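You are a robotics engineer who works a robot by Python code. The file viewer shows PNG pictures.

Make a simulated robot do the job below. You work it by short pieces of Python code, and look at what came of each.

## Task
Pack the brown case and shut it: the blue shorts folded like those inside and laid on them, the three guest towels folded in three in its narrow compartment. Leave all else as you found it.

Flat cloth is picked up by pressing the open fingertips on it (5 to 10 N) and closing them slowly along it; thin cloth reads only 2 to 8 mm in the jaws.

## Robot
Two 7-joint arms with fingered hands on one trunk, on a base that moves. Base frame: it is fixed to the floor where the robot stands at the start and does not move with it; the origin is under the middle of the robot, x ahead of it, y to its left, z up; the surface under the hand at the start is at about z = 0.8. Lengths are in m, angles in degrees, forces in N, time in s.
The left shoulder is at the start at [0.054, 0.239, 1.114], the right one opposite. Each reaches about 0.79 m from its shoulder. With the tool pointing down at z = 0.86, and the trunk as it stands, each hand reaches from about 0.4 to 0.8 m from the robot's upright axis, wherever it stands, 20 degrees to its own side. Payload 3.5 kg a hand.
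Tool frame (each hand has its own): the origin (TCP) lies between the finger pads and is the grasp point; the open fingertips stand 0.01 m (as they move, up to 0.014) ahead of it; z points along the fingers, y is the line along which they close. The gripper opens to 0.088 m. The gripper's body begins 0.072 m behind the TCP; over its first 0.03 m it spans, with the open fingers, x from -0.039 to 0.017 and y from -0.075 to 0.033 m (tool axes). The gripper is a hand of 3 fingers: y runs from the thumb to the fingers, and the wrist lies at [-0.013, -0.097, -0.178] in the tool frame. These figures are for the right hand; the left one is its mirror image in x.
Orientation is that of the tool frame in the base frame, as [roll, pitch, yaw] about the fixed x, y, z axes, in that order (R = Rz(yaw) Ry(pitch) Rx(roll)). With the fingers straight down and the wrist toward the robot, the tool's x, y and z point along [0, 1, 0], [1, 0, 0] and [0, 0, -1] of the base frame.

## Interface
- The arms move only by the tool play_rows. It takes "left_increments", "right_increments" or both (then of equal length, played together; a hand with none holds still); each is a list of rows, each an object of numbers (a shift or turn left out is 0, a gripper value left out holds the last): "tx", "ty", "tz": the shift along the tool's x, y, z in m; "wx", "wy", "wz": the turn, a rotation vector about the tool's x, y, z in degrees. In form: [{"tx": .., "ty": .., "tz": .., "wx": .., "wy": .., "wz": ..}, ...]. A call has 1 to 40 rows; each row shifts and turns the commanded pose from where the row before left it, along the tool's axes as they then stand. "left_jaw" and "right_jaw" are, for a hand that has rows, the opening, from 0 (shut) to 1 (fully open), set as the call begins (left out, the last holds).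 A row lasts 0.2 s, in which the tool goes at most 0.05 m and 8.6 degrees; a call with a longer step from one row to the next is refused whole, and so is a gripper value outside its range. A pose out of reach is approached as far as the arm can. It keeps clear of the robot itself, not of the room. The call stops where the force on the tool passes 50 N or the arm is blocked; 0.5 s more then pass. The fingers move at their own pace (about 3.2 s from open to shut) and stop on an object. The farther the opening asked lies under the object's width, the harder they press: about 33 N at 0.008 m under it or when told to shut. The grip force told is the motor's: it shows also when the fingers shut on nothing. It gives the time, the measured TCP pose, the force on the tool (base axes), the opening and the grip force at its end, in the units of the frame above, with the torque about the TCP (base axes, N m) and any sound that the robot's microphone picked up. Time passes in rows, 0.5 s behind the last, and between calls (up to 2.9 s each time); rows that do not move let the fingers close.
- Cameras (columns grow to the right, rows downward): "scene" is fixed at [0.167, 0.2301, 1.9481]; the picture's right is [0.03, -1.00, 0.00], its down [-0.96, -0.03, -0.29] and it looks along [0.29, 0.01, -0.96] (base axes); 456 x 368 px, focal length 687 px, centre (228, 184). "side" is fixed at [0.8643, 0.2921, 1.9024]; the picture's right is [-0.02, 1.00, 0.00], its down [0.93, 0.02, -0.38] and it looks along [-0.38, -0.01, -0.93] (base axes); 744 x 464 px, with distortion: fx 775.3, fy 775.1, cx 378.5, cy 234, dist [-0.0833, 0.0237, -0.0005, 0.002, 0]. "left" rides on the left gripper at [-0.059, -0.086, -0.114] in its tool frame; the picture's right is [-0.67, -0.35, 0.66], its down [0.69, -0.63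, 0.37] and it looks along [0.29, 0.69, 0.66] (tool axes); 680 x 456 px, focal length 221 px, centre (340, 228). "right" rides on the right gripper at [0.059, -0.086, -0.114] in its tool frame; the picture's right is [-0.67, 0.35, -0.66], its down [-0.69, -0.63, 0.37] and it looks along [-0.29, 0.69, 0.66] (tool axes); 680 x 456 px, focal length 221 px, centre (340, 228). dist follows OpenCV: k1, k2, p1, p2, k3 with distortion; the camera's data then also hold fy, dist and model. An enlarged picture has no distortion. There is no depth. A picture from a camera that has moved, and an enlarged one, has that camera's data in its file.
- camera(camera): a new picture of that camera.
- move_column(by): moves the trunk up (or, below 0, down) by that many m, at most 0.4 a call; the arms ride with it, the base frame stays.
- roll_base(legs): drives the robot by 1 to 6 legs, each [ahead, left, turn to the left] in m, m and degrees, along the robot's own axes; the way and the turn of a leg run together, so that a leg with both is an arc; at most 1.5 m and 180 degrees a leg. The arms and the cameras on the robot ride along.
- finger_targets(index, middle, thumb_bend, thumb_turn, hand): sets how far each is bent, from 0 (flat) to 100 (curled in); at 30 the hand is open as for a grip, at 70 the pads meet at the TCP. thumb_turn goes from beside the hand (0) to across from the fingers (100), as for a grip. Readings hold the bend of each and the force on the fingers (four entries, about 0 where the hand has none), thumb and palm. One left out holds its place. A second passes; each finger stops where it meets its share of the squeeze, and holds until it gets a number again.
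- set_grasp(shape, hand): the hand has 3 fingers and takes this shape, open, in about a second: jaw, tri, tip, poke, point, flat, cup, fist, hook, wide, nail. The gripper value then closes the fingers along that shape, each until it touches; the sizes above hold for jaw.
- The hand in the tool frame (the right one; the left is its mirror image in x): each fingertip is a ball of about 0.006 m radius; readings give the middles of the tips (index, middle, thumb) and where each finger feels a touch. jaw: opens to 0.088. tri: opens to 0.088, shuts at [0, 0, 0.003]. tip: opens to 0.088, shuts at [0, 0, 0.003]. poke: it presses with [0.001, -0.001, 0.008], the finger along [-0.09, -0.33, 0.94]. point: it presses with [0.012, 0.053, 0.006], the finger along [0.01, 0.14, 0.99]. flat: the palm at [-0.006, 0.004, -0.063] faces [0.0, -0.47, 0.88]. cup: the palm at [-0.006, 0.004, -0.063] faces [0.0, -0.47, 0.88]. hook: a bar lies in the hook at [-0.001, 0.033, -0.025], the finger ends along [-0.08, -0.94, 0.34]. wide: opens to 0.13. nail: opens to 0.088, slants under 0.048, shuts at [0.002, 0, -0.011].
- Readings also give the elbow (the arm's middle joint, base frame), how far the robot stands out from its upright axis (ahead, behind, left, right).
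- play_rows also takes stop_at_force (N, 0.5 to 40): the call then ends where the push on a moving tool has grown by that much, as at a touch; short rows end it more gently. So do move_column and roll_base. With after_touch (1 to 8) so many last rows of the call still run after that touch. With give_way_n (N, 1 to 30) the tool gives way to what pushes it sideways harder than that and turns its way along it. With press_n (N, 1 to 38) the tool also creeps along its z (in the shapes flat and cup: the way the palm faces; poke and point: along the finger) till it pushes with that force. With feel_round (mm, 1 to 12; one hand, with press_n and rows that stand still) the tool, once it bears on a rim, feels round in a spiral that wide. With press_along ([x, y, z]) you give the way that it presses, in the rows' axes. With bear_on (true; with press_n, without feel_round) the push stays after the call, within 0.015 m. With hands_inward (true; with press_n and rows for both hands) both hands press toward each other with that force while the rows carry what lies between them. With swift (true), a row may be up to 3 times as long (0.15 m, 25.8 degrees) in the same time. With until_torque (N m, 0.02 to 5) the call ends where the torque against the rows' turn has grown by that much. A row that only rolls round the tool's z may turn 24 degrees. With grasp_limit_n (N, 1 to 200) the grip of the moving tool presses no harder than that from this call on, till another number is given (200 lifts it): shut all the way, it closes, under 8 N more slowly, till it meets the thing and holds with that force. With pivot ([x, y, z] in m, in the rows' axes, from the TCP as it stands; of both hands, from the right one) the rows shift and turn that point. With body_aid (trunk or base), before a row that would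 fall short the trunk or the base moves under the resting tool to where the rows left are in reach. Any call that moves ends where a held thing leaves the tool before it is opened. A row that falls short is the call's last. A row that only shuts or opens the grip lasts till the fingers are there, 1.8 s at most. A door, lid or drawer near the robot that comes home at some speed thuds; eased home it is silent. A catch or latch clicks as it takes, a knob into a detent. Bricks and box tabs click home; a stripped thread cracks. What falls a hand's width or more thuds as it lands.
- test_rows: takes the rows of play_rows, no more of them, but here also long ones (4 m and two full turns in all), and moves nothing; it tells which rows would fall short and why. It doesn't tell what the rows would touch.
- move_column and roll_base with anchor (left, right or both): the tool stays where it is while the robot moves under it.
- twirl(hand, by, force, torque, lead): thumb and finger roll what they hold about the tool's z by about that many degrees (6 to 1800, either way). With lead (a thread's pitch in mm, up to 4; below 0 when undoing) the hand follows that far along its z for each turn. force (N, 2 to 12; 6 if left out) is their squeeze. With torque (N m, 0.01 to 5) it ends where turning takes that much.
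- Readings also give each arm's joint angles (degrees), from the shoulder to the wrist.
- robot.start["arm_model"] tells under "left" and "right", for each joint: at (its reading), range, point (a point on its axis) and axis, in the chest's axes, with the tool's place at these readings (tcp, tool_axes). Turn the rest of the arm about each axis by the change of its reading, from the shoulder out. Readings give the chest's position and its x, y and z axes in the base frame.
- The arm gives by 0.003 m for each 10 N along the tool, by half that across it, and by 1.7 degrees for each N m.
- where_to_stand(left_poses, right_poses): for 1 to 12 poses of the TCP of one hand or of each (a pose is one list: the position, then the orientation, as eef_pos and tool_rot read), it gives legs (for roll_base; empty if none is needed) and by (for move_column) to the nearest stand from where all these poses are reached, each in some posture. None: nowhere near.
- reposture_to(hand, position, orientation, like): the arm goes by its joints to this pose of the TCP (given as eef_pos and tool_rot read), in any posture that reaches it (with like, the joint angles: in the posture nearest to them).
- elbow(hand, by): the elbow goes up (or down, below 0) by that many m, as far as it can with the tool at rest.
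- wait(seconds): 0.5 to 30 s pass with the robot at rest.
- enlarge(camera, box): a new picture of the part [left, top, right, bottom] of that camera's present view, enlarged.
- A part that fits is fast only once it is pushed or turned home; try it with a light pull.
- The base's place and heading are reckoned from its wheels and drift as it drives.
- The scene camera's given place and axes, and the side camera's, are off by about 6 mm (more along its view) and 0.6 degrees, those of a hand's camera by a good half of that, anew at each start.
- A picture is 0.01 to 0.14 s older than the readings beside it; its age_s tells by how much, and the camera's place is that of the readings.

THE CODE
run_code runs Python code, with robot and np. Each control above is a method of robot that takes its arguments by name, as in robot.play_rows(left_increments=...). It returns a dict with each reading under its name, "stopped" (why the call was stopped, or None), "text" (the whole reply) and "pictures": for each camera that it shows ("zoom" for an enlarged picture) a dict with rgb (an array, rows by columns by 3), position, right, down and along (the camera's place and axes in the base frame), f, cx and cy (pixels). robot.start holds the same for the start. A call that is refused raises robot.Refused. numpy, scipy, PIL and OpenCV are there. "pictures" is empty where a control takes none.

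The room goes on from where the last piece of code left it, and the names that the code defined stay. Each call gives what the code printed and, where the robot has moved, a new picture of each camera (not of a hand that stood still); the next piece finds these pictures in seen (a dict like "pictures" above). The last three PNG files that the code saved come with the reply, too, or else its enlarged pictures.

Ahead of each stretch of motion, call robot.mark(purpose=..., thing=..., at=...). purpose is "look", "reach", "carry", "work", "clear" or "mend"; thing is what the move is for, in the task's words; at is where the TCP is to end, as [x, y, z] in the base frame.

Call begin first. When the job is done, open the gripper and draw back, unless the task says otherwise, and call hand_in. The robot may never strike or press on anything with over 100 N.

Request:
begin()

```text
The code runs in /workdir/runs/start0.
time: 0.0
left_eef_pos: [0.3242, 0.448, 0.9219]
left_tool_rot: [-179.9, 0.1, 89.9]
left_force: [0.0, 0.0, 0.0]
left_ft_torque: [0.0, 0.0, 0.0]
left_finger_gap: 0.0876
left_finger_force: 0.0
left_shape: jaw
left_bend: [30.0, 30.0, 30.0, 97.0]
left_finger forces: [0.0, 0.1, 0.1, 0.0, 0.0, 0.1]
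left_fingertips: [[-0.0055, 0.0486, 0.0024], [0.0083, 0.0502, 0.003], [0.0, -0.0505, 0.0008]]
left_joint angles: [-33.1, 64.1, 48.0, 134.8, 94.5, -80.8, 40.9]
left_elbow: [-0.049, 0.514, 1.038]
right_eef_pos: [0.3404, 0.042, 1.0249]
right_tool_rot: [-179.9, 0.0, 90.0]
right_force: [0.0, 0.0, 0.0]
right_ft_torque: [0.0, 0.0, 0.0]
right_finger_gap: 0.0876
right_finger_force: 0.0
right_shape: jaw
right_bend: [30.0, 30.0, 30.0, 97.0]
right_finger forces: [0.0, 0.0, 0.0, 0.0, 0.0, 0.0]
right_fingertips: [[0.0053, 0.0496, 0.0023], [-0.0084, 0.0495, 0.0024], [0.0002, -0.05, 0.0012]]
right_joint angles: [129.7, 33.1, -82.0, 128.0, -132.1, 107.8, -90.8]
right_elbow: [0.343, -0.226, 1.293]
trunk travel left (down, up): [-0.193, 0.261]
robot x, y, heading: [0.0009, -0.0027, -0.4]
stands out: [0.42, 0.23, 0.58, 0.3]
chest position: [0.0265, 0.002, 1.1146]
chest axes: [[0.9834, -0.0003, -0.1817], [0.0, 1.0, -0.0018], [0.1817, 0.0017, 0.9834]]
at 0 s; pictures: scene, right, left, side
```

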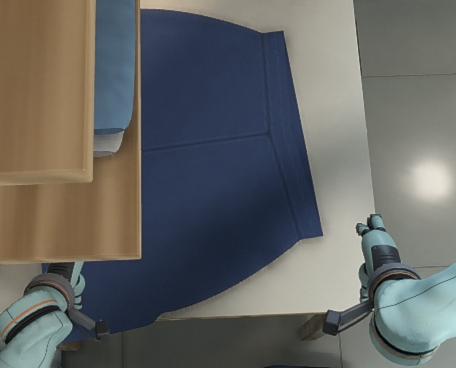

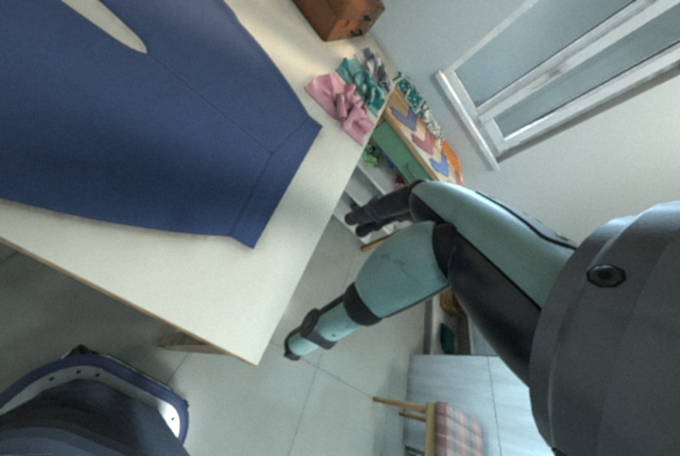

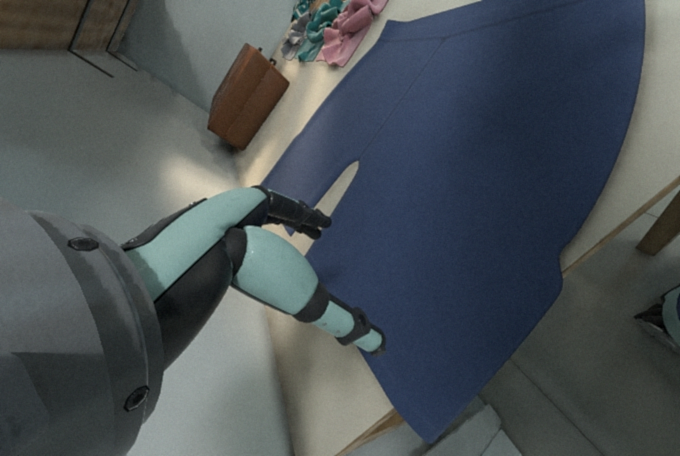

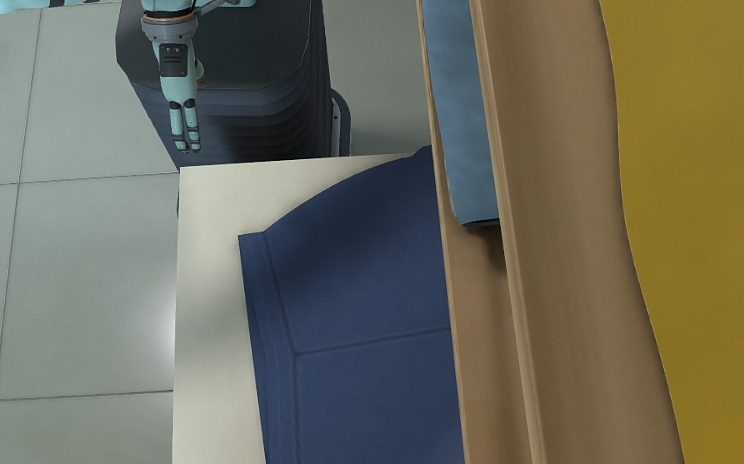

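```python
import numpy as np, cv2
from PIL import Image
s=robot.start
print(s.keys())
for k,p in s['pictures'].items():
    print(k,{a:b for a,b in p.items() if a!='rgb'})
print(s['arm_model'])
print(s['text'])
```

```text
dict_keys(['stopped', 'text', 'time', 'left_eef_pos', 'left_tool_rot', 'left_force', 'left_ft_torque', 'left_finger_gap', 'left_finger_force', 'left_shape', 'left_bend', 'left_finger forces', 'left_fingertips', 'left_joint angles', 'left_elbow', 'right_eef_pos', 'right_tool_rot', 'right_force', 'right_ft_torque', 'right_finger_gap', 'right_finger_force', 'right_shape', 'right_bend', 'right_finger forces', 'right_fingertips', 'right_joint angles', 'right_elbow', 'trunk travel left (down, up)', 'robot x, y, heading', 'stands out', 'chest position', 'chest axes', 'pictures', 'arm_model'])
scene {'position': array([0.167 , 0.2301, 1.9481]), 'right': array([ 0.0316, -0.9995,  0.    ]), 'down': array([-0.9562, -0.0302, -0.2911]), 'along': array([ 0.2909,  0.0092, -0.9567]), 'f': 686.7, 'cx': 228.0, 'cy': 184.0, 'age_s': 0.049}
right {'position': array([0.256 , 0.1013, 1.1385]), 'right': array([ 0.3509, -0.6695,  0.6548]), 'down': array([-0.6292, -0.6864, -0.3646]), 'along': array([ 0.6935, -0.2841, -0.6621]), 'f': 221.4, 'cx': 340.0, 'cy': 228.0, 'age_s': 0.047}
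left {'position': array([0.238 , 0.3892, 1.036 ]), 'right': array([-0.3495, -0.6705, -0.6545]), 'down': array([-0.6301,  0.6852, -0.3654]), 'along': array([ 0.6934,  0.2847, -0.662 ]), 'f': 221.4, 'cx': 340.0, 'cy': 228.0, 'age_s': 0.051}
side {'position': array([0.8643, 0.2921, 1.9024]), 'right': array([-0.0231,  0.9997,  0.    ]), 'down': array([ 0.926 ,  0.0214, -0.3769]), 'along': array([-0.3768, -0.0087, -0.9263]), 'f': 775.3, 'cx': 378.5, 'cy': 234.0, 'fy': 775.1, 'dist': array([-0.0833,  0.0237, -0.0005,  0.002 ,  0.    ]), 'model': 'radial', 'age_s': 0.041}
{'left': {'at': [-33.13, 64.13, 48.04, 134.82, 94.51, -80.78, 40.92], 'range': [[-66.0, 170.0], [-23.0, 147.0], [-147.0, 147.0], [2.0, 144.0], [-164.0, 164.0], [-164.0, 164.0], [-172.0, 172.0]], 'point': [[0.0375, 0.171, 0.0012], [0.0266, 0.2375, 0.0044], [-0.0071, 0.3158, -0.0254], [-0.0609, 0.5119, -0.088], [0.0285, 0.5128, -0.0532], [0.1976, 0.4572, 0.0248], [0.2382, 0.4572, -0.0123]], 'axis': [[0.0009, -0.9548, -0.2972], [0.8384, 0.1627, -0.5202], [0.3727, -0.8675, 0.3295], [0.3577, -0.1933, -0.9136], [-0.8701, 0.2863, -0.4012], [-0.7523, -0.6537, -0.0816], [-0.7373, -0.0009, 0.6755]], 'slides': [False, False, False, False, False, False, False], 'tcp': [0.3253, 0.4447, -0.1324], 'tool_axes': [[0.0006, 1.0, 0.002], [0.9832, -0.001, 0.1823], [0.1823, 0.0018, -0.9832]]}, 'right': {'at': [129.68, 33.11, -81.99, 127.96, -132.11, 107.81, -90.78], 'range': [[-66.0, 170.0], [-23.0, 147.0], [-147.0, 147.0], [2.0, 144.0], [-164.0, 164.0], [-164.0, 164.0], [-172.0, 172.0]], 'point': [[0.0376, -0.175, 0.0006], [0.0529, -0.2328, 0.0317], [0.1197, -0.2401, 0.0921], [0.2789, -0.2287, 0.2328], [0.2649, -0.1367, 0.2094], [0.1949, 0.0252, 0.1277], [0.2355, 0.0253, 0.0905]], 'axis': [[-0.0003, -0.9559, 0.2939], [0.64, -0.226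, -0.7344], [0.7388, -0.0816, 0.6689], [-0.6632, 0.0885, 0.7432], [-0.3599, 0.8329, -0.4204], [-0.2165, 0.0143, -0.9762], [0.7371, 0.0024, -0.6758]], 'slides': [False, False, False, False, False, False, False], 'tcp': [0.3225, 0.0384, -0.0295], 'tool_axes': [[-0.0007, 1.0, 0.0027], [0.9833, 0.0002, 0.1819], [0.1819, 0.0028, -0.9833]]}}
time: 0.0
left_eef_pos: [0.3242, 0.448, 0.9219]
left_tool_rot: [-179.9, 0.1, 89.9]
left_force: [0.0, 0.0, 0.0]
left_ft_torque: [0.0, 0.0, 0.0]
left_finger_gap: 0.0876
left_finger_force: 0.0
left_shape: jaw
left_bend: [30.0, 30.0, 30.0, 97.0]
left_finger forces: [0.0, 0.1, 0.1, 0.0, 0.0, 0.1]
left_fingertips: [[-0.0055, 0.0486, 0.0024], [0.0083, 0.0502, 0.003], [0.0, -0.0505, 0.0008]]
left_joint angles: [-33.1, 64.1, 48.0, 134.8, 94.5, -80.8, 40.9]
left_elbow: [-0.049, 0.514, 1.038]
right_eef_pos: [0.3404, 0.042, 1.0249]
right_tool_rot: [-179.9, 0.0, 90.0]
right_force: [0.0, 0.0, 0.0]
right_ft_torque: [0.0, 0.0, 0.0]
right_finger_gap: 0.0876
right_finger_force: 0.0
right_shape: jaw
right_bend: [30.0, 30.0, 30.0, 97.0]
right_finger forces: [0.0, 0.0, 0.0, 0.0, 0.0, 0.0]
right_fingertips: [[0.0053, 0.0496, 0.0023], [-0.0084, 0.0495, 0.0024], [0.0002, -0.05, 0.0012]]
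right_joint angles: [129.7, 33.1, -82.0, 128.0, -132.1, 107.8, -90.8]
right_elbow: [0.343, -0.226, 1.293]
trunk travel left (down, up): [-0.193, 0.261]
robot x, y, heading: [0.0009, -0.0027, -0.4]
stands out: [0.42, 0.23, 0.58, 0.3]
chest position: [0.0265, 0.002, 1.1146]
chest axes: [[0.9834, -0.0003, -0.1817], [0.0, 1.0, -0.0018], [0.1817, 0.0017, 0.9834]]
at 0 s; pictures: none, as the robot has not moved
```

```python
r=robot.enlarge(camera='right',box=[280,0,480,170])
Image.fromarray(r['pictures']['zoom']['rgb']).save('a.png')
print({a:b for a,b in r['pictures']['zoom'].items() if a!='rgb'})
r=robot.enlarge(camera='left',box=[190,0,410,160])
Image.fromarray(r['pictures']['zoom']['rgb']).save('b.png')
print({a:b for a,b in r['pictures']['zoom'].items() if a!='rgb'})
```

```text
{'position': array([0.256 , 0.1013, 1.1385]), 'right': array([ 0.3509, -0.6695,  0.6548]), 'down': array([-0.6292, -0.6864, -0.3646]), 'along': array([ 0.6935, -0.2841, -0.6621]), 'f': 594.0, 'cx': 232.7, 'cy': 611.6, 'age_s': 0.047}
{'position': array([0.238 , 0.3892, 1.036 ]), 'right': array([-0.3495, -0.6705, -0.6545]), 'down': array([-0.6301,  0.6852, -0.3654]), 'along': array([ 0.6934,  0.2847, -0.662 ]), 'f': 631.1, 'cx': 454.0, 'cy': 649.8, 'age_s': 0.051}
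at 0 s; pictures: a.png, b.png
```

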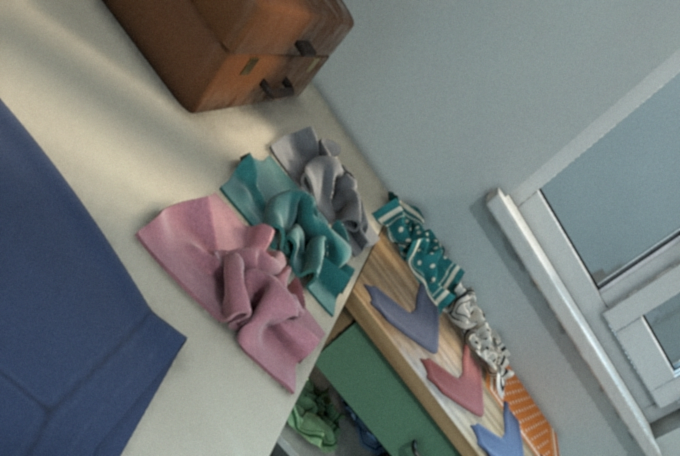

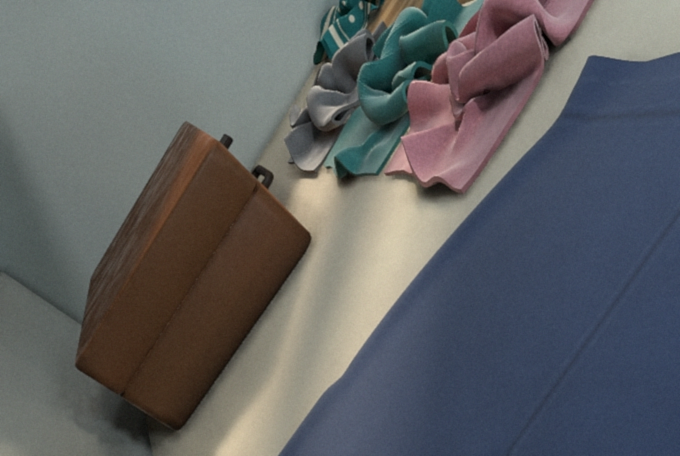

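```python
from scipy.spatial.transform import Rotation as Rot
def proj(c,P):
    P=np.asarray(P,float); d=P-c['position']
    X=d@c['right'];Y=d@c['down'];Z=d@c['along']
    x=X/Z;y=Y/Z
    if 'dist' in c and c.get('dist') is not None:
        k1,k2,p1,p2,k3=c['dist']; r2=x*x+y*y
        rad=1+k1*r2+k2*r2*r2+k3*r2**3
        x,y=x*rad+2*p1*x*y+p2*(r2+2*x*x), y*rad+p1*(r2+2*y*y)+2*p2*x*y
    u=c['cx']+c['f']*x; v=c['cy']+c.get('fy',c['f'])*y
    return np.stack([u,v],-1),Z
def ray(c,u,v):
    x=(u-c['cx'])/c['f'];y=(v-c['cy'])/c.get('fy',c['f'])
    if 'dist' in c and c.get('dist') is not None:
        p=cv2.undistortPoints(np.array([[[x,y]]],float),np.eye(3),np.array(c['dist']))[0,0];x,y=p
    d=c['along']+x*c['right']+y*c['down']
    return d/np.linalg.norm(d)
def hit(c,u,v,z):
    d=ray(c,u,v); t=(z-c['position'][2])/d[2]
    return c['position']+t*d
def tri(obs):
    A=np.zeros((3,3));b=np.zeros(3)
    for c,u,v in obs:
        d=ray(c,u,v);M=np.eye(3)-np.outer(d,d);A+=M;b+=M@c['position']
    P=np.linalg.solve(A,b)
    err=[np.linalg.norm(np.cross(P-c['position'],ray(c,u,v))) for c,u,v in obs]
    return P,np.round(err,4)
def top(c,x0,x1,y0,y1,z,ppm=600,grid=0.1):
    # picture right=+x, up=+y
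    W=int((x1-x0)*ppm);H=int((y1-y0)*ppm)
    xs=x0+(np.arange(W)+.5)/ppm; ys=y1-(np.arange(H)+.5)/ppm
    X,Y=np.meshgrid(xs,ys);P=np.stack([X,Y,np.full_like(X,z)],-1)
    uv,Z=proj(c,P); uv[Z<0.01]=-1
    im=cv2.remap(np.ascontiguousarray(c['rgb']),(uv[...,0]-.5).astype('f4'),(uv[...,1]-.5).astype('f4'),cv2.INTER_CUBIC)
    im=im.copy()
    if grid:
        ov=im.copy()
        for gx in np.arange(np.ceil(x0/grid)*grid,x1,grid):
            u=int((gx-x0)*ppm);cv2.line(ov,(u,0),(u,H),(255,255,0),1);cv2.putText(im,'%.2f'%gx,(u+2,12),0,0.4,(255,255,0),1);cv2.putText(ov,'%.2f'%gx,(u+2,12),0,0.4,(255,255,0),1)
        for gy in np.arange(np.ceil(y0/grid)*grid,y1,grid):
            v=int((y1-gy)*ppm);cv2.line(ov,(0,v),(W,v),(255,255,0),1);cv2.putText(im,'%.2f'%gy,(2,v-2),0,0.4,(255,255,0),1);cv2.putText(ov,'%.2f'%gy,(2,v-2),0,0.4,(255,255,0),1)
        im=cv2.addWeighted(im,0.7,ov,0.3,0)
    return im
def save(im,n): Image.fromarray(im).save(n)
P0=s['pictures']
print('table corner',tri([(P0['right'],257,364),(P0['side'],180,167)]))
print('waist corner near',tri([(P0['right'],253,247),(P0['side'],238,235),(P0['scene'],323,236)]))
print('waist corner far',tri([(P0['right'],321,126),(P0['left'],387,20),(P0['scene'],283,31)]))
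print('shelf edge', tri([(P0['scene'],141,260),(P0['side'],420,0)]))
save(top(P0['right'],0.2,2.0,-0.2,1.0,0.8),'a.png')
save(top(P0['left'],0.2,2.0,-0.2,1.0,0.8),'b.png')
save(np.hstack([top(P0['scene'],0.2,1.1,-0.1,0.8,0.8),top(P0['side'],0.2,1.1,-0.1,0.8,0.8)]),'c.png')
```

```text
table corner (array([ 0.30823557, -0.03682552,  0.80041804]), array([0.0021, 0.0021]))
waist corner near (array([0.42711683, 0.07327806, 0.81292713]), array([0.0009, 0.0051, 0.0047]))
waist corner far (array([0.80791301, 0.15172423, 0.8202101 ]), array([0.0015, 0.0015, 0.0027]))
shelf edge (array([0.30209566, 0.32686562, 1.21096998]), array([0.002, 0.002]))
at 0 s; pictures: a.png, b.png, c.png
```

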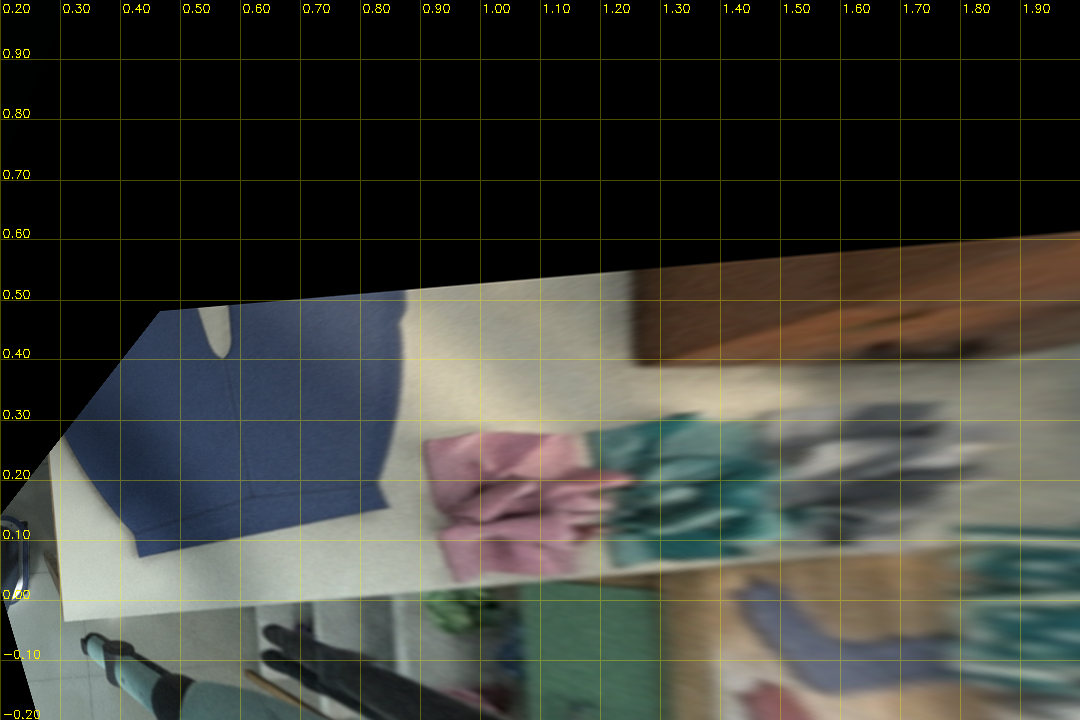

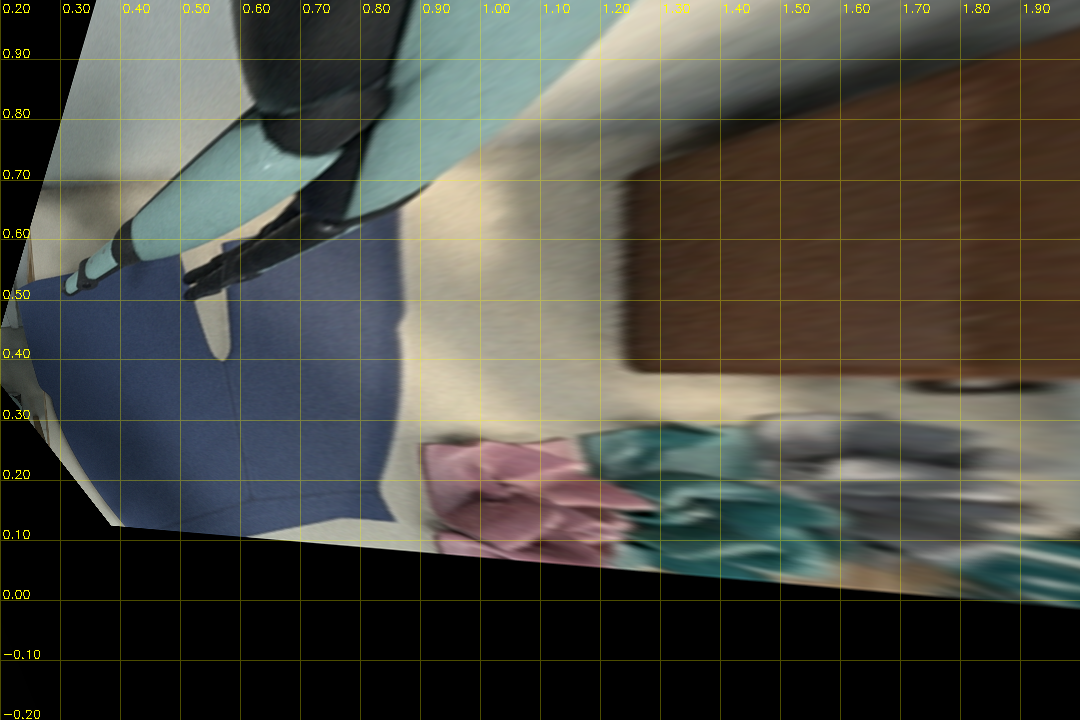

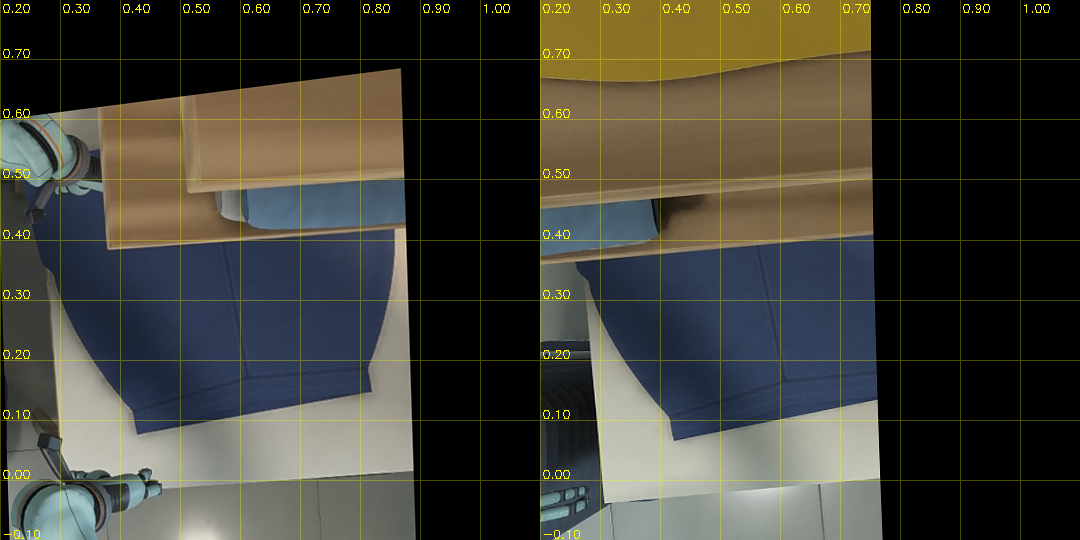

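```python
save(top(P0['right'],-1.0,3.0,-2.8,0.6,0.0,ppm=250,grid=0.5),'a.png')
r=robot.enlarge(camera='right',box=[330,60,530,260]); save(r['pictures']['zoom']['rgb'],'b.png')
r=robot.enlarge(camera='left',box=[0,0,340,228]); save(r['pictures']['zoom']['rgb'],'c.png')
```

```text
at 0 s; pictures: a.png, b.png, c.png
```

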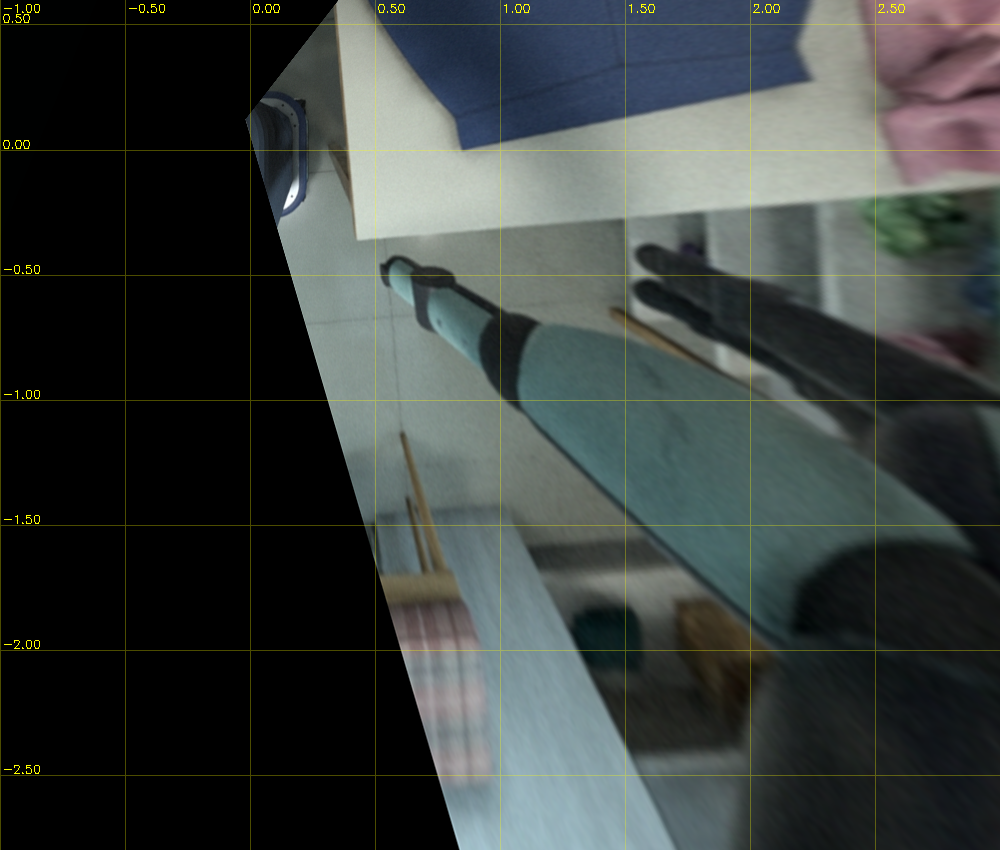

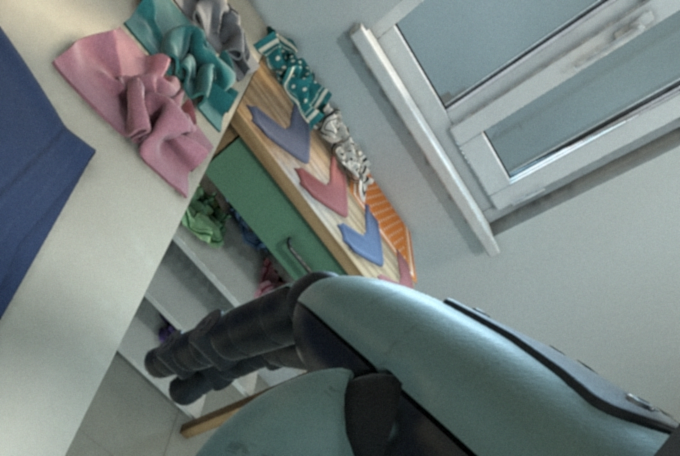

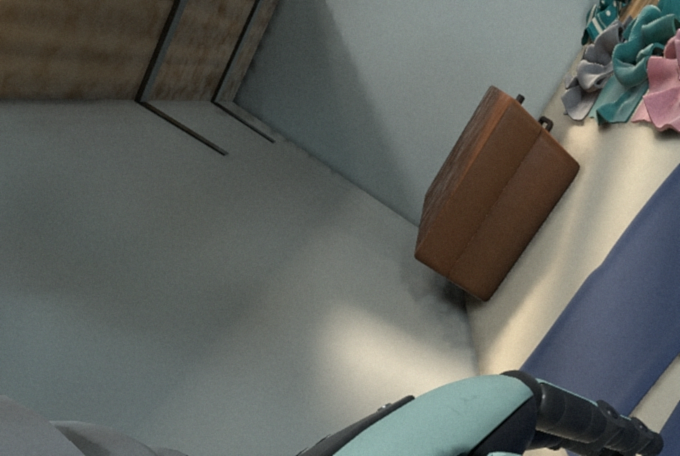

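```python
th=np.radians(4.5); U=np.array([np.cos(th),np.sin(th),0]);V=np.array([-np.sin(th),np.cos(th),0]);O=np.array([0.308,-0.037,0])
def T(P): P=np.asarray(P); return np.round(np.stack([(P-O)@U,(P-O)@V,P[...,2]],-1),3)
def hitv(c,u,v,vv):
    d=ray(c,u,v); t=(vv-(c['position']-O)@V)/(d@V); return c['position']+t*d
L=P0['left'];R=P0['right']
for px in [(257,364),(330,218),(375,125)]: print('edge',T(hit(R,*px,0.8)))
print('side edge',T(hit(P0['side'],180,167,.8)),T(hit(P0['side'],172,460,.8)),T(hit(P0['side'],410,153,.8)))
print('scene edge',T(hit(P0['scene'],354,0,.8)),T(hit(P0['scene'],373,210,.8)),T(hit(P0['scene'],160,318,.8)),T(hit(P0['scene'],325,311,.8)))
for px in [(293,450),(272,340),(237,180),(233,152)]: print('back',T(hit(L,*px,0.8)))
for px in [(0,50),(69,50),(107,50),(113,77),(137,70),(208,112)]: print('wall',T(hitv(L,*px,0.74)))
# case corners
zl=lambda u,v:(190+u/2.85+ (0),v/2.85)
zr=lambda u,v:(280+u/2.683,v/2.683)
a=robot.enlarge(camera='left',box=[190,0,410,160])['pictures']['zoom']; b=robot.enlarge(camera='right',box=[280,0,480,170])['pictures']['zoom']
p,e=tri([(a,312,237),(b,193,113)]);print('case bottom corner',T(p),e)
p,e=tri([(a,388,172),(b,219,192)]);print('pink corner',T(p),e)
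p,e=tri([(a,462,193),(b,137,235)]);print('pink corner2',T(p),e)
p,e=tri([(a,227,139),(b,305,47)]);print('lid tab',T(p),e)
p,e=tri([(a,265,175),(b,277,90)]);print('handle',T(p),e)
print(T(hit(a,312,237,.8)),T(hit(a,178,430,.8)),T(hit(b,193,113,.8)),T(hit(b,298,95,.8)))
```

```text
edge [0.001 0.002 0.8  ]
edge [0.303 0.003 0.8  ]
edge [0.858 0.01  0.8  ]
side edge [-0.001 -0.002  0.8  ] [0.455 0.004 0.8  ] [-0.005  0.368  0.8  ]
scene edge [0.584 0.004 0.8  ] [0.171 0.013 0.8  ] [0.004 0.384 0.8  ] [0.002 0.111 0.8  ]
back [0.023 0.722 0.8  ]
back [0.163 0.722 0.8  ]
back [0.833 0.743 0.8  ]
back [1.147 0.739 0.8  ]
wall [0.851 0.74  1.352]
wall [1.177 0.74  1.351]
wall [1.533 0.74  1.351]
wall [1.177 0.74  1.243]
wall [1.532 0.74  1.245]
wall [1.668 0.74  0.927]
case bottom corner [0.971 0.341 0.804] [0.0033 0.0033]
pink corner [0.852 0.24  0.805] [0.0056 0.0056]
pink corner2 [0.616 0.252 0.802] [0.0016 0.0016]
lid tab [1.202 0.307 0.918] [0.0043 0.0043]
handle [1.208 0.304 0.851] [0.0033 0.0033]
[0.973 0.34  0.8  ] [0.998 0.672 0.8  ] [0.993 0.347 0.8  ] [1.563 0.313 0.8  ]
at 0 s; pictures: 006_zoom.png, 007_zoom.png
```

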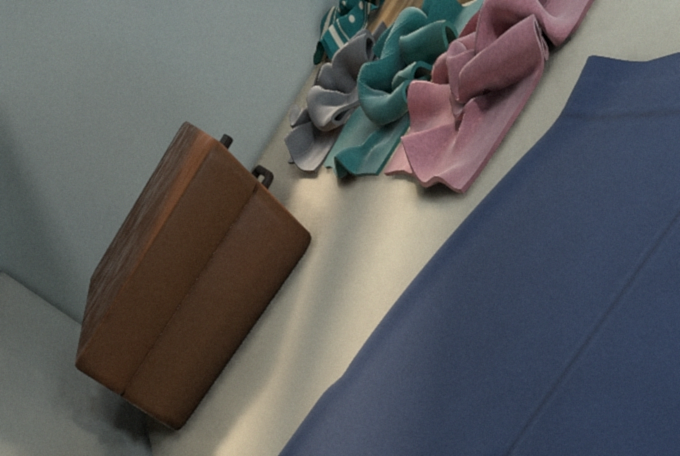

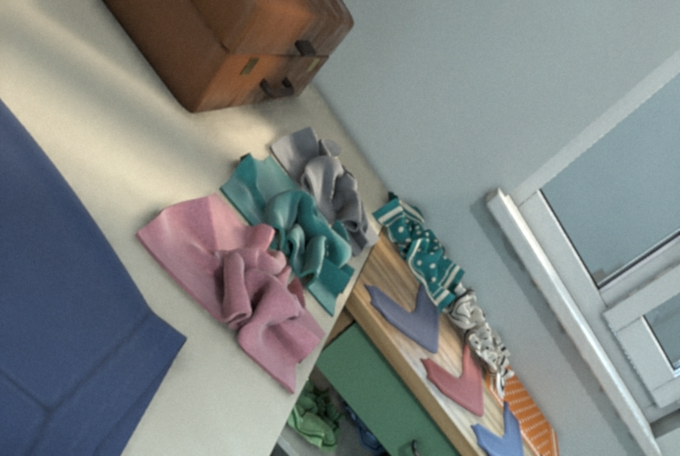

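```python
save(np.hstack([top(P0['side'],-1.0,1.5,-1.3,0.7,0.0,ppm=220,grid=0.25),top(P0['scene'],-1.0,1.5,-1.3,0.7,0.0,ppm=220,grid=0.25)]),'a.png')
def W(u,v,z): return O+u*U+v*V+np.array([0,0,z])
for ps in [[list(W(1.2,0.5,0.9))+[180,0,184.5]],[list(W(1.2,0.31,0.92))+[180,0,184.5]],[list(W(1.4,0.55,0.88))+[180,0,160]]]:
    r=robot.where_to_stand(right_poses=[[float(x) for x in p] for p in ps]); print(r['text'])
for z in (0.7,0.8,0.9,1.0):
    print(z,[np.round(hit(P0['side'],*px,z),3)[:2] for px in [(117,60),(165,95),(300,80),(322,40)]])
for z in (0,0.1,0.2):
    print(z,[np.round(hit(R,*px,z),3)[:2] for px in [(80,345),(187,403),(188,430),(0,395)]],[np.round(hit(P0['side'],*px,z),3)[:2] for px in [(350,120),(335,90),(350,155)]])
```

```text
legs: [[1.05, -0.15, 0.0], [0.0, 0.0, 90.0]]
by: -0.1
legs: [[0.9, -0.15, 0.0], [0.0, 0.0, 90.0]]
by: -0.1
legs: None
by: None
0.7 [array([ 0.035, -0.217]), array([ 0.11 , -0.115]), array([0.074, 0.13 ]), array([-0.015,  0.166])]
0.8 [array([ 0.104, -0.175]), array([ 0.173, -0.082]), array([0.14 , 0.143]), array([0.058, 0.176])]
0.9 [array([ 0.173, -0.133]), array([ 0.236, -0.048]), array([0.206, 0.157]), array([0.131, 0.187])]
1.0 [array([ 0.242, -0.09 ]), array([ 0.298, -0.014]), array([0.271, 0.17 ]), array([0.204, 0.197])]
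0 [array([0.22 , 0.199]), array([ 0.218, -0.194]), array([ 0.16 , -0.254]), array([0.068, 0.234])] [array([-0.255,  0.186]), array([-0.354,  0.139]), array([-0.144,  0.19 ])]
0.1 [array([0.223, 0.19 ]), array([ 0.222, -0.168]), array([ 0.169, -0.223]), array([0.085, 0.222])] [array([-0.196,  0.191]), array([-0.29 ,  0.147]), array([-0.091,  0.195])]
0.2 [array([0.226, 0.182]), array([ 0.225, -0.142]), array([ 0.177, -0.192]), array([0.101, 0.211])] [array([-0.137,  0.197]), array([-0.226,  0.155]), array([-0.038,  0.201])]
at 0 s; pictures: scene, side, a.png
```

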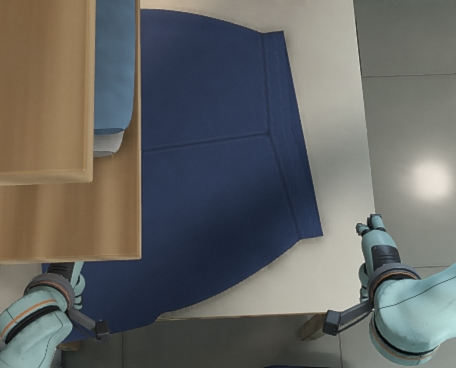

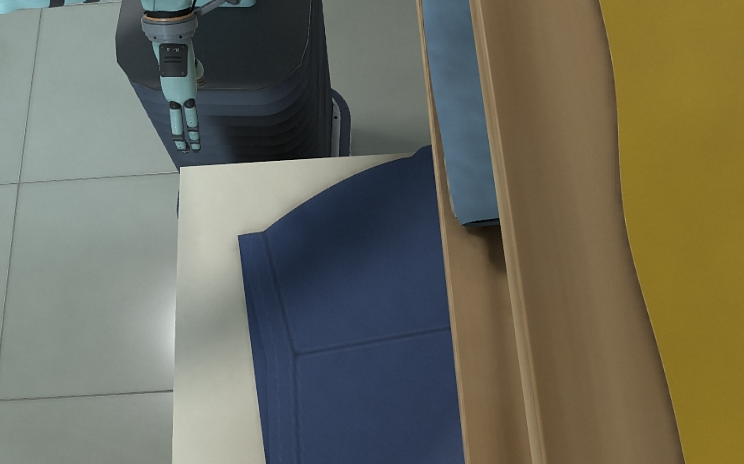

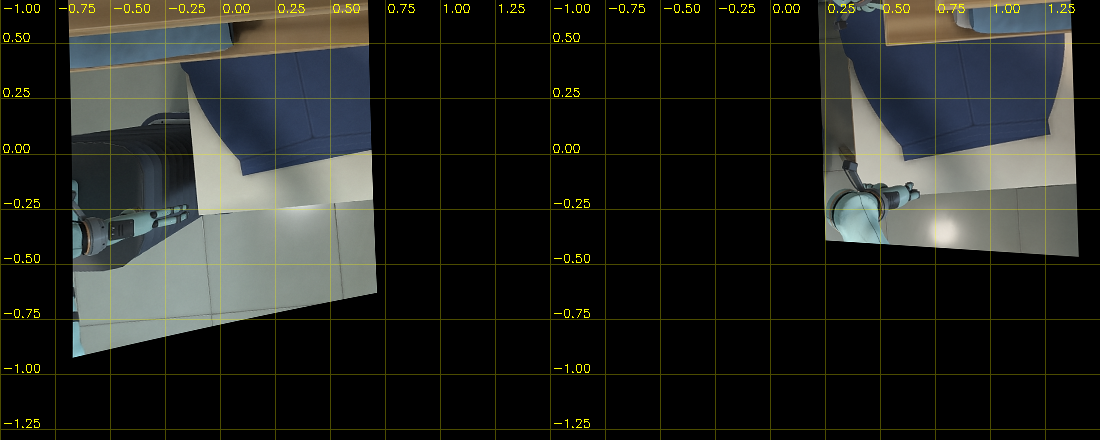

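```python
def twist(a,b):
    # a,b=(x,y,heading deg) -> leg
    h=np.radians(a[2]);d=np.array([b[0]-a[0],b[1]-a[1]])
    d=np.array([[np.cos(h),np.sin(h)],[-np.sin(h),np.cos(h)]])@d
    t=np.radians(b[2]-a[2])
    if abs(t)>1e-4:
        A=np.array([[np.sin(t),-(1-np.cos(t))],[1-np.cos(t),np.sin(t)]])/t
        d=np.linalg.solve(A,d)
    return [float(d[0]),float(d[1]),float(np.degrees(t))]
g=W(0.68,-0.32,0)
legs=[twist((0,0,-0.4),(0.02,-0.32,-0.4)),twist((0.02,-0.32,-0.4),(g[0],g[1],94.5))]
print(legs)
robot.mark(purpose='reach',thing='brown case',at=[float(x) for x in W(0.64,0.02,1.025)])
r=robot.roll_base(legs=legs)
print(r['text'])
```

```text
[[0.022233515909455593, -0.3198525766197671, 0.0], [0.773342643258691, -0.80215399977437, 94.90000000000002]]
time: 7.4
left_eef_pos: [0.5294, -0.0159, 0.9217]
left_tool_rot: [-179.9, 0.2, -174.4]
left_force: [-0.6, -0.4, -1.4]
left_ft_torque: [0.08, -0.03, 0.23]
left_finger_gap: 0.0876
left_finger_force: 0.3
left_shape: jaw
left_bend: [30.0, 30.0, 30.0, 97.0]
left_finger forces: [0.0, 0.0, 0.0, 0.0, 0.1, 0.0]
left_fingertips: [[-0.0055, 0.0486, 0.0024], [0.0083, 0.0502, 0.003], [0.0, -0.0505, 0.0008]]
left_joint angles: [-33.2, 64.1, 48.2, 134.7, 94.7, -80.8, 40.8]
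left_elbow: [0.5009, -0.394, 1.038]
right_eef_pos: [0.9317, 0.0399, 1.0249]
right_tool_rot: [-179.8, 0.1, -174.4]
right_force: [0.0, 0.6, 0.7]
right_ft_torque: [-0.03, -0.02, -0.08]
right_finger_gap: 0.0878
right_finger_force: 0.1
right_shape: jaw
right_bend: [30.0, 30.0, 30.0, 97.0]
right_finger forces: [0.0, 0.0, 0.0, 0.1, 0.1, 0.0]
right_fingertips: [[0.0053, 0.0496, 0.0023], [-0.0084, 0.0495, 0.0024], [0.0002, -0.05, 0.0012]]
right_joint angles: [129.8, 33.0, -82.0, 127.8, -132.0, 107.9, -90.8]
right_elbow: [1.199, 0.069, 1.293]
trunk travel left (down, up): [-0.193, 0.261]
robot x, y, heading: [1.0064, -0.2941, 95.6]
stands out: [0.42, 0.26, 0.58, 0.3]
chest position: [1.0026, -0.2681, 1.1145]
chest axes: [[-0.0956, 0.9786, -0.182], [-0.9952, -0.0976, -0.0021], [-0.0198, 0.181, 0.9833]]
cut short: leg 2
at 7 s; pictures: scene, right, left, side
```

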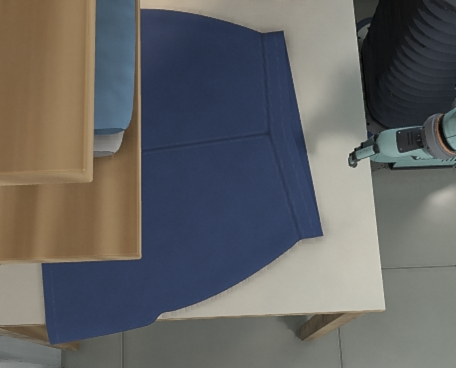

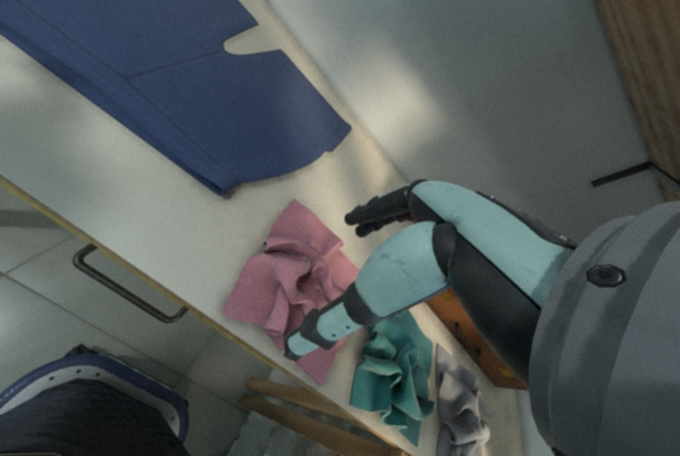

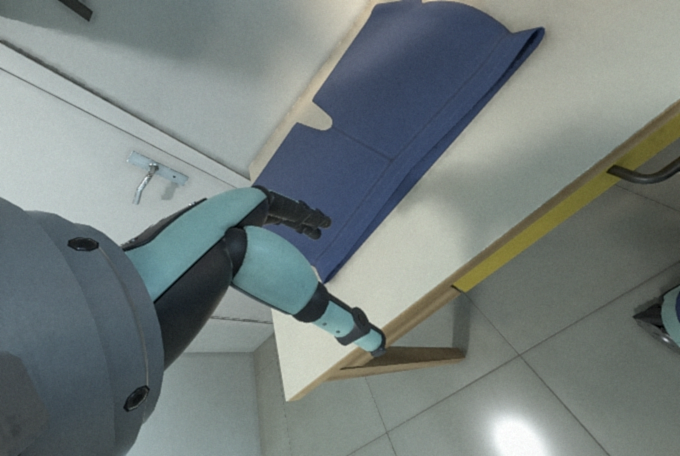

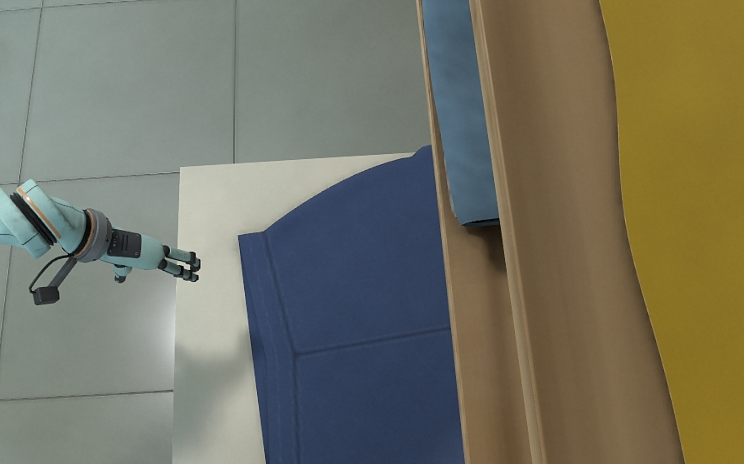

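```python
def camT(c):
    M=np.stack([U,V,[0,0,1.]])
    d=dict(c); d['position']=M@(np.array(c['position'])-O)
    for k in ('right','down','along'): d[k]=M@np.array(c[k])
    return d
P1=dict(seen)
R=camT(seen['right']);L=camT(seen['left']);SC=camT(seen['scene']);SD=camT(seen['side'])
print(r['stopped'])
save(top(R,-0.1,1.6,-0.3,0.8,0.8,ppm=700),'a.png')
save(top(L,-0.1,1.6,-0.3,0.8,0.8,ppm=700),'b.png')
z=robot.enlarge(camera='right',box=[200,180,540,456]); save(z['pictures']['zoom']['rgb'],'c.png')
for px in [(0,177),(185,305),(415,455)]: print('edge R',np.round(hit(R,*px,0.8),3))
for px in [(286,401),(450,277),(679,98)]: print('edge L',np.round(hit(L,*px,0.8),3))
print(T(np.array([1.0064,-0.2941,0])))
```

```text
None
edge R [0.379 0.002 0.8  ]
edge R [0.586 0.004 0.8  ]
edge R [1.078 0.021 0.8  ]
edge L [-0.013 -0.001  0.8  ]
edge L [0.258 0.003 0.8  ]
edge L [0.468 0.009 0.8  ]
[ 0.676 -0.311  0.   ]
at 7 s; pictures: a.png, b.png, c.png
```

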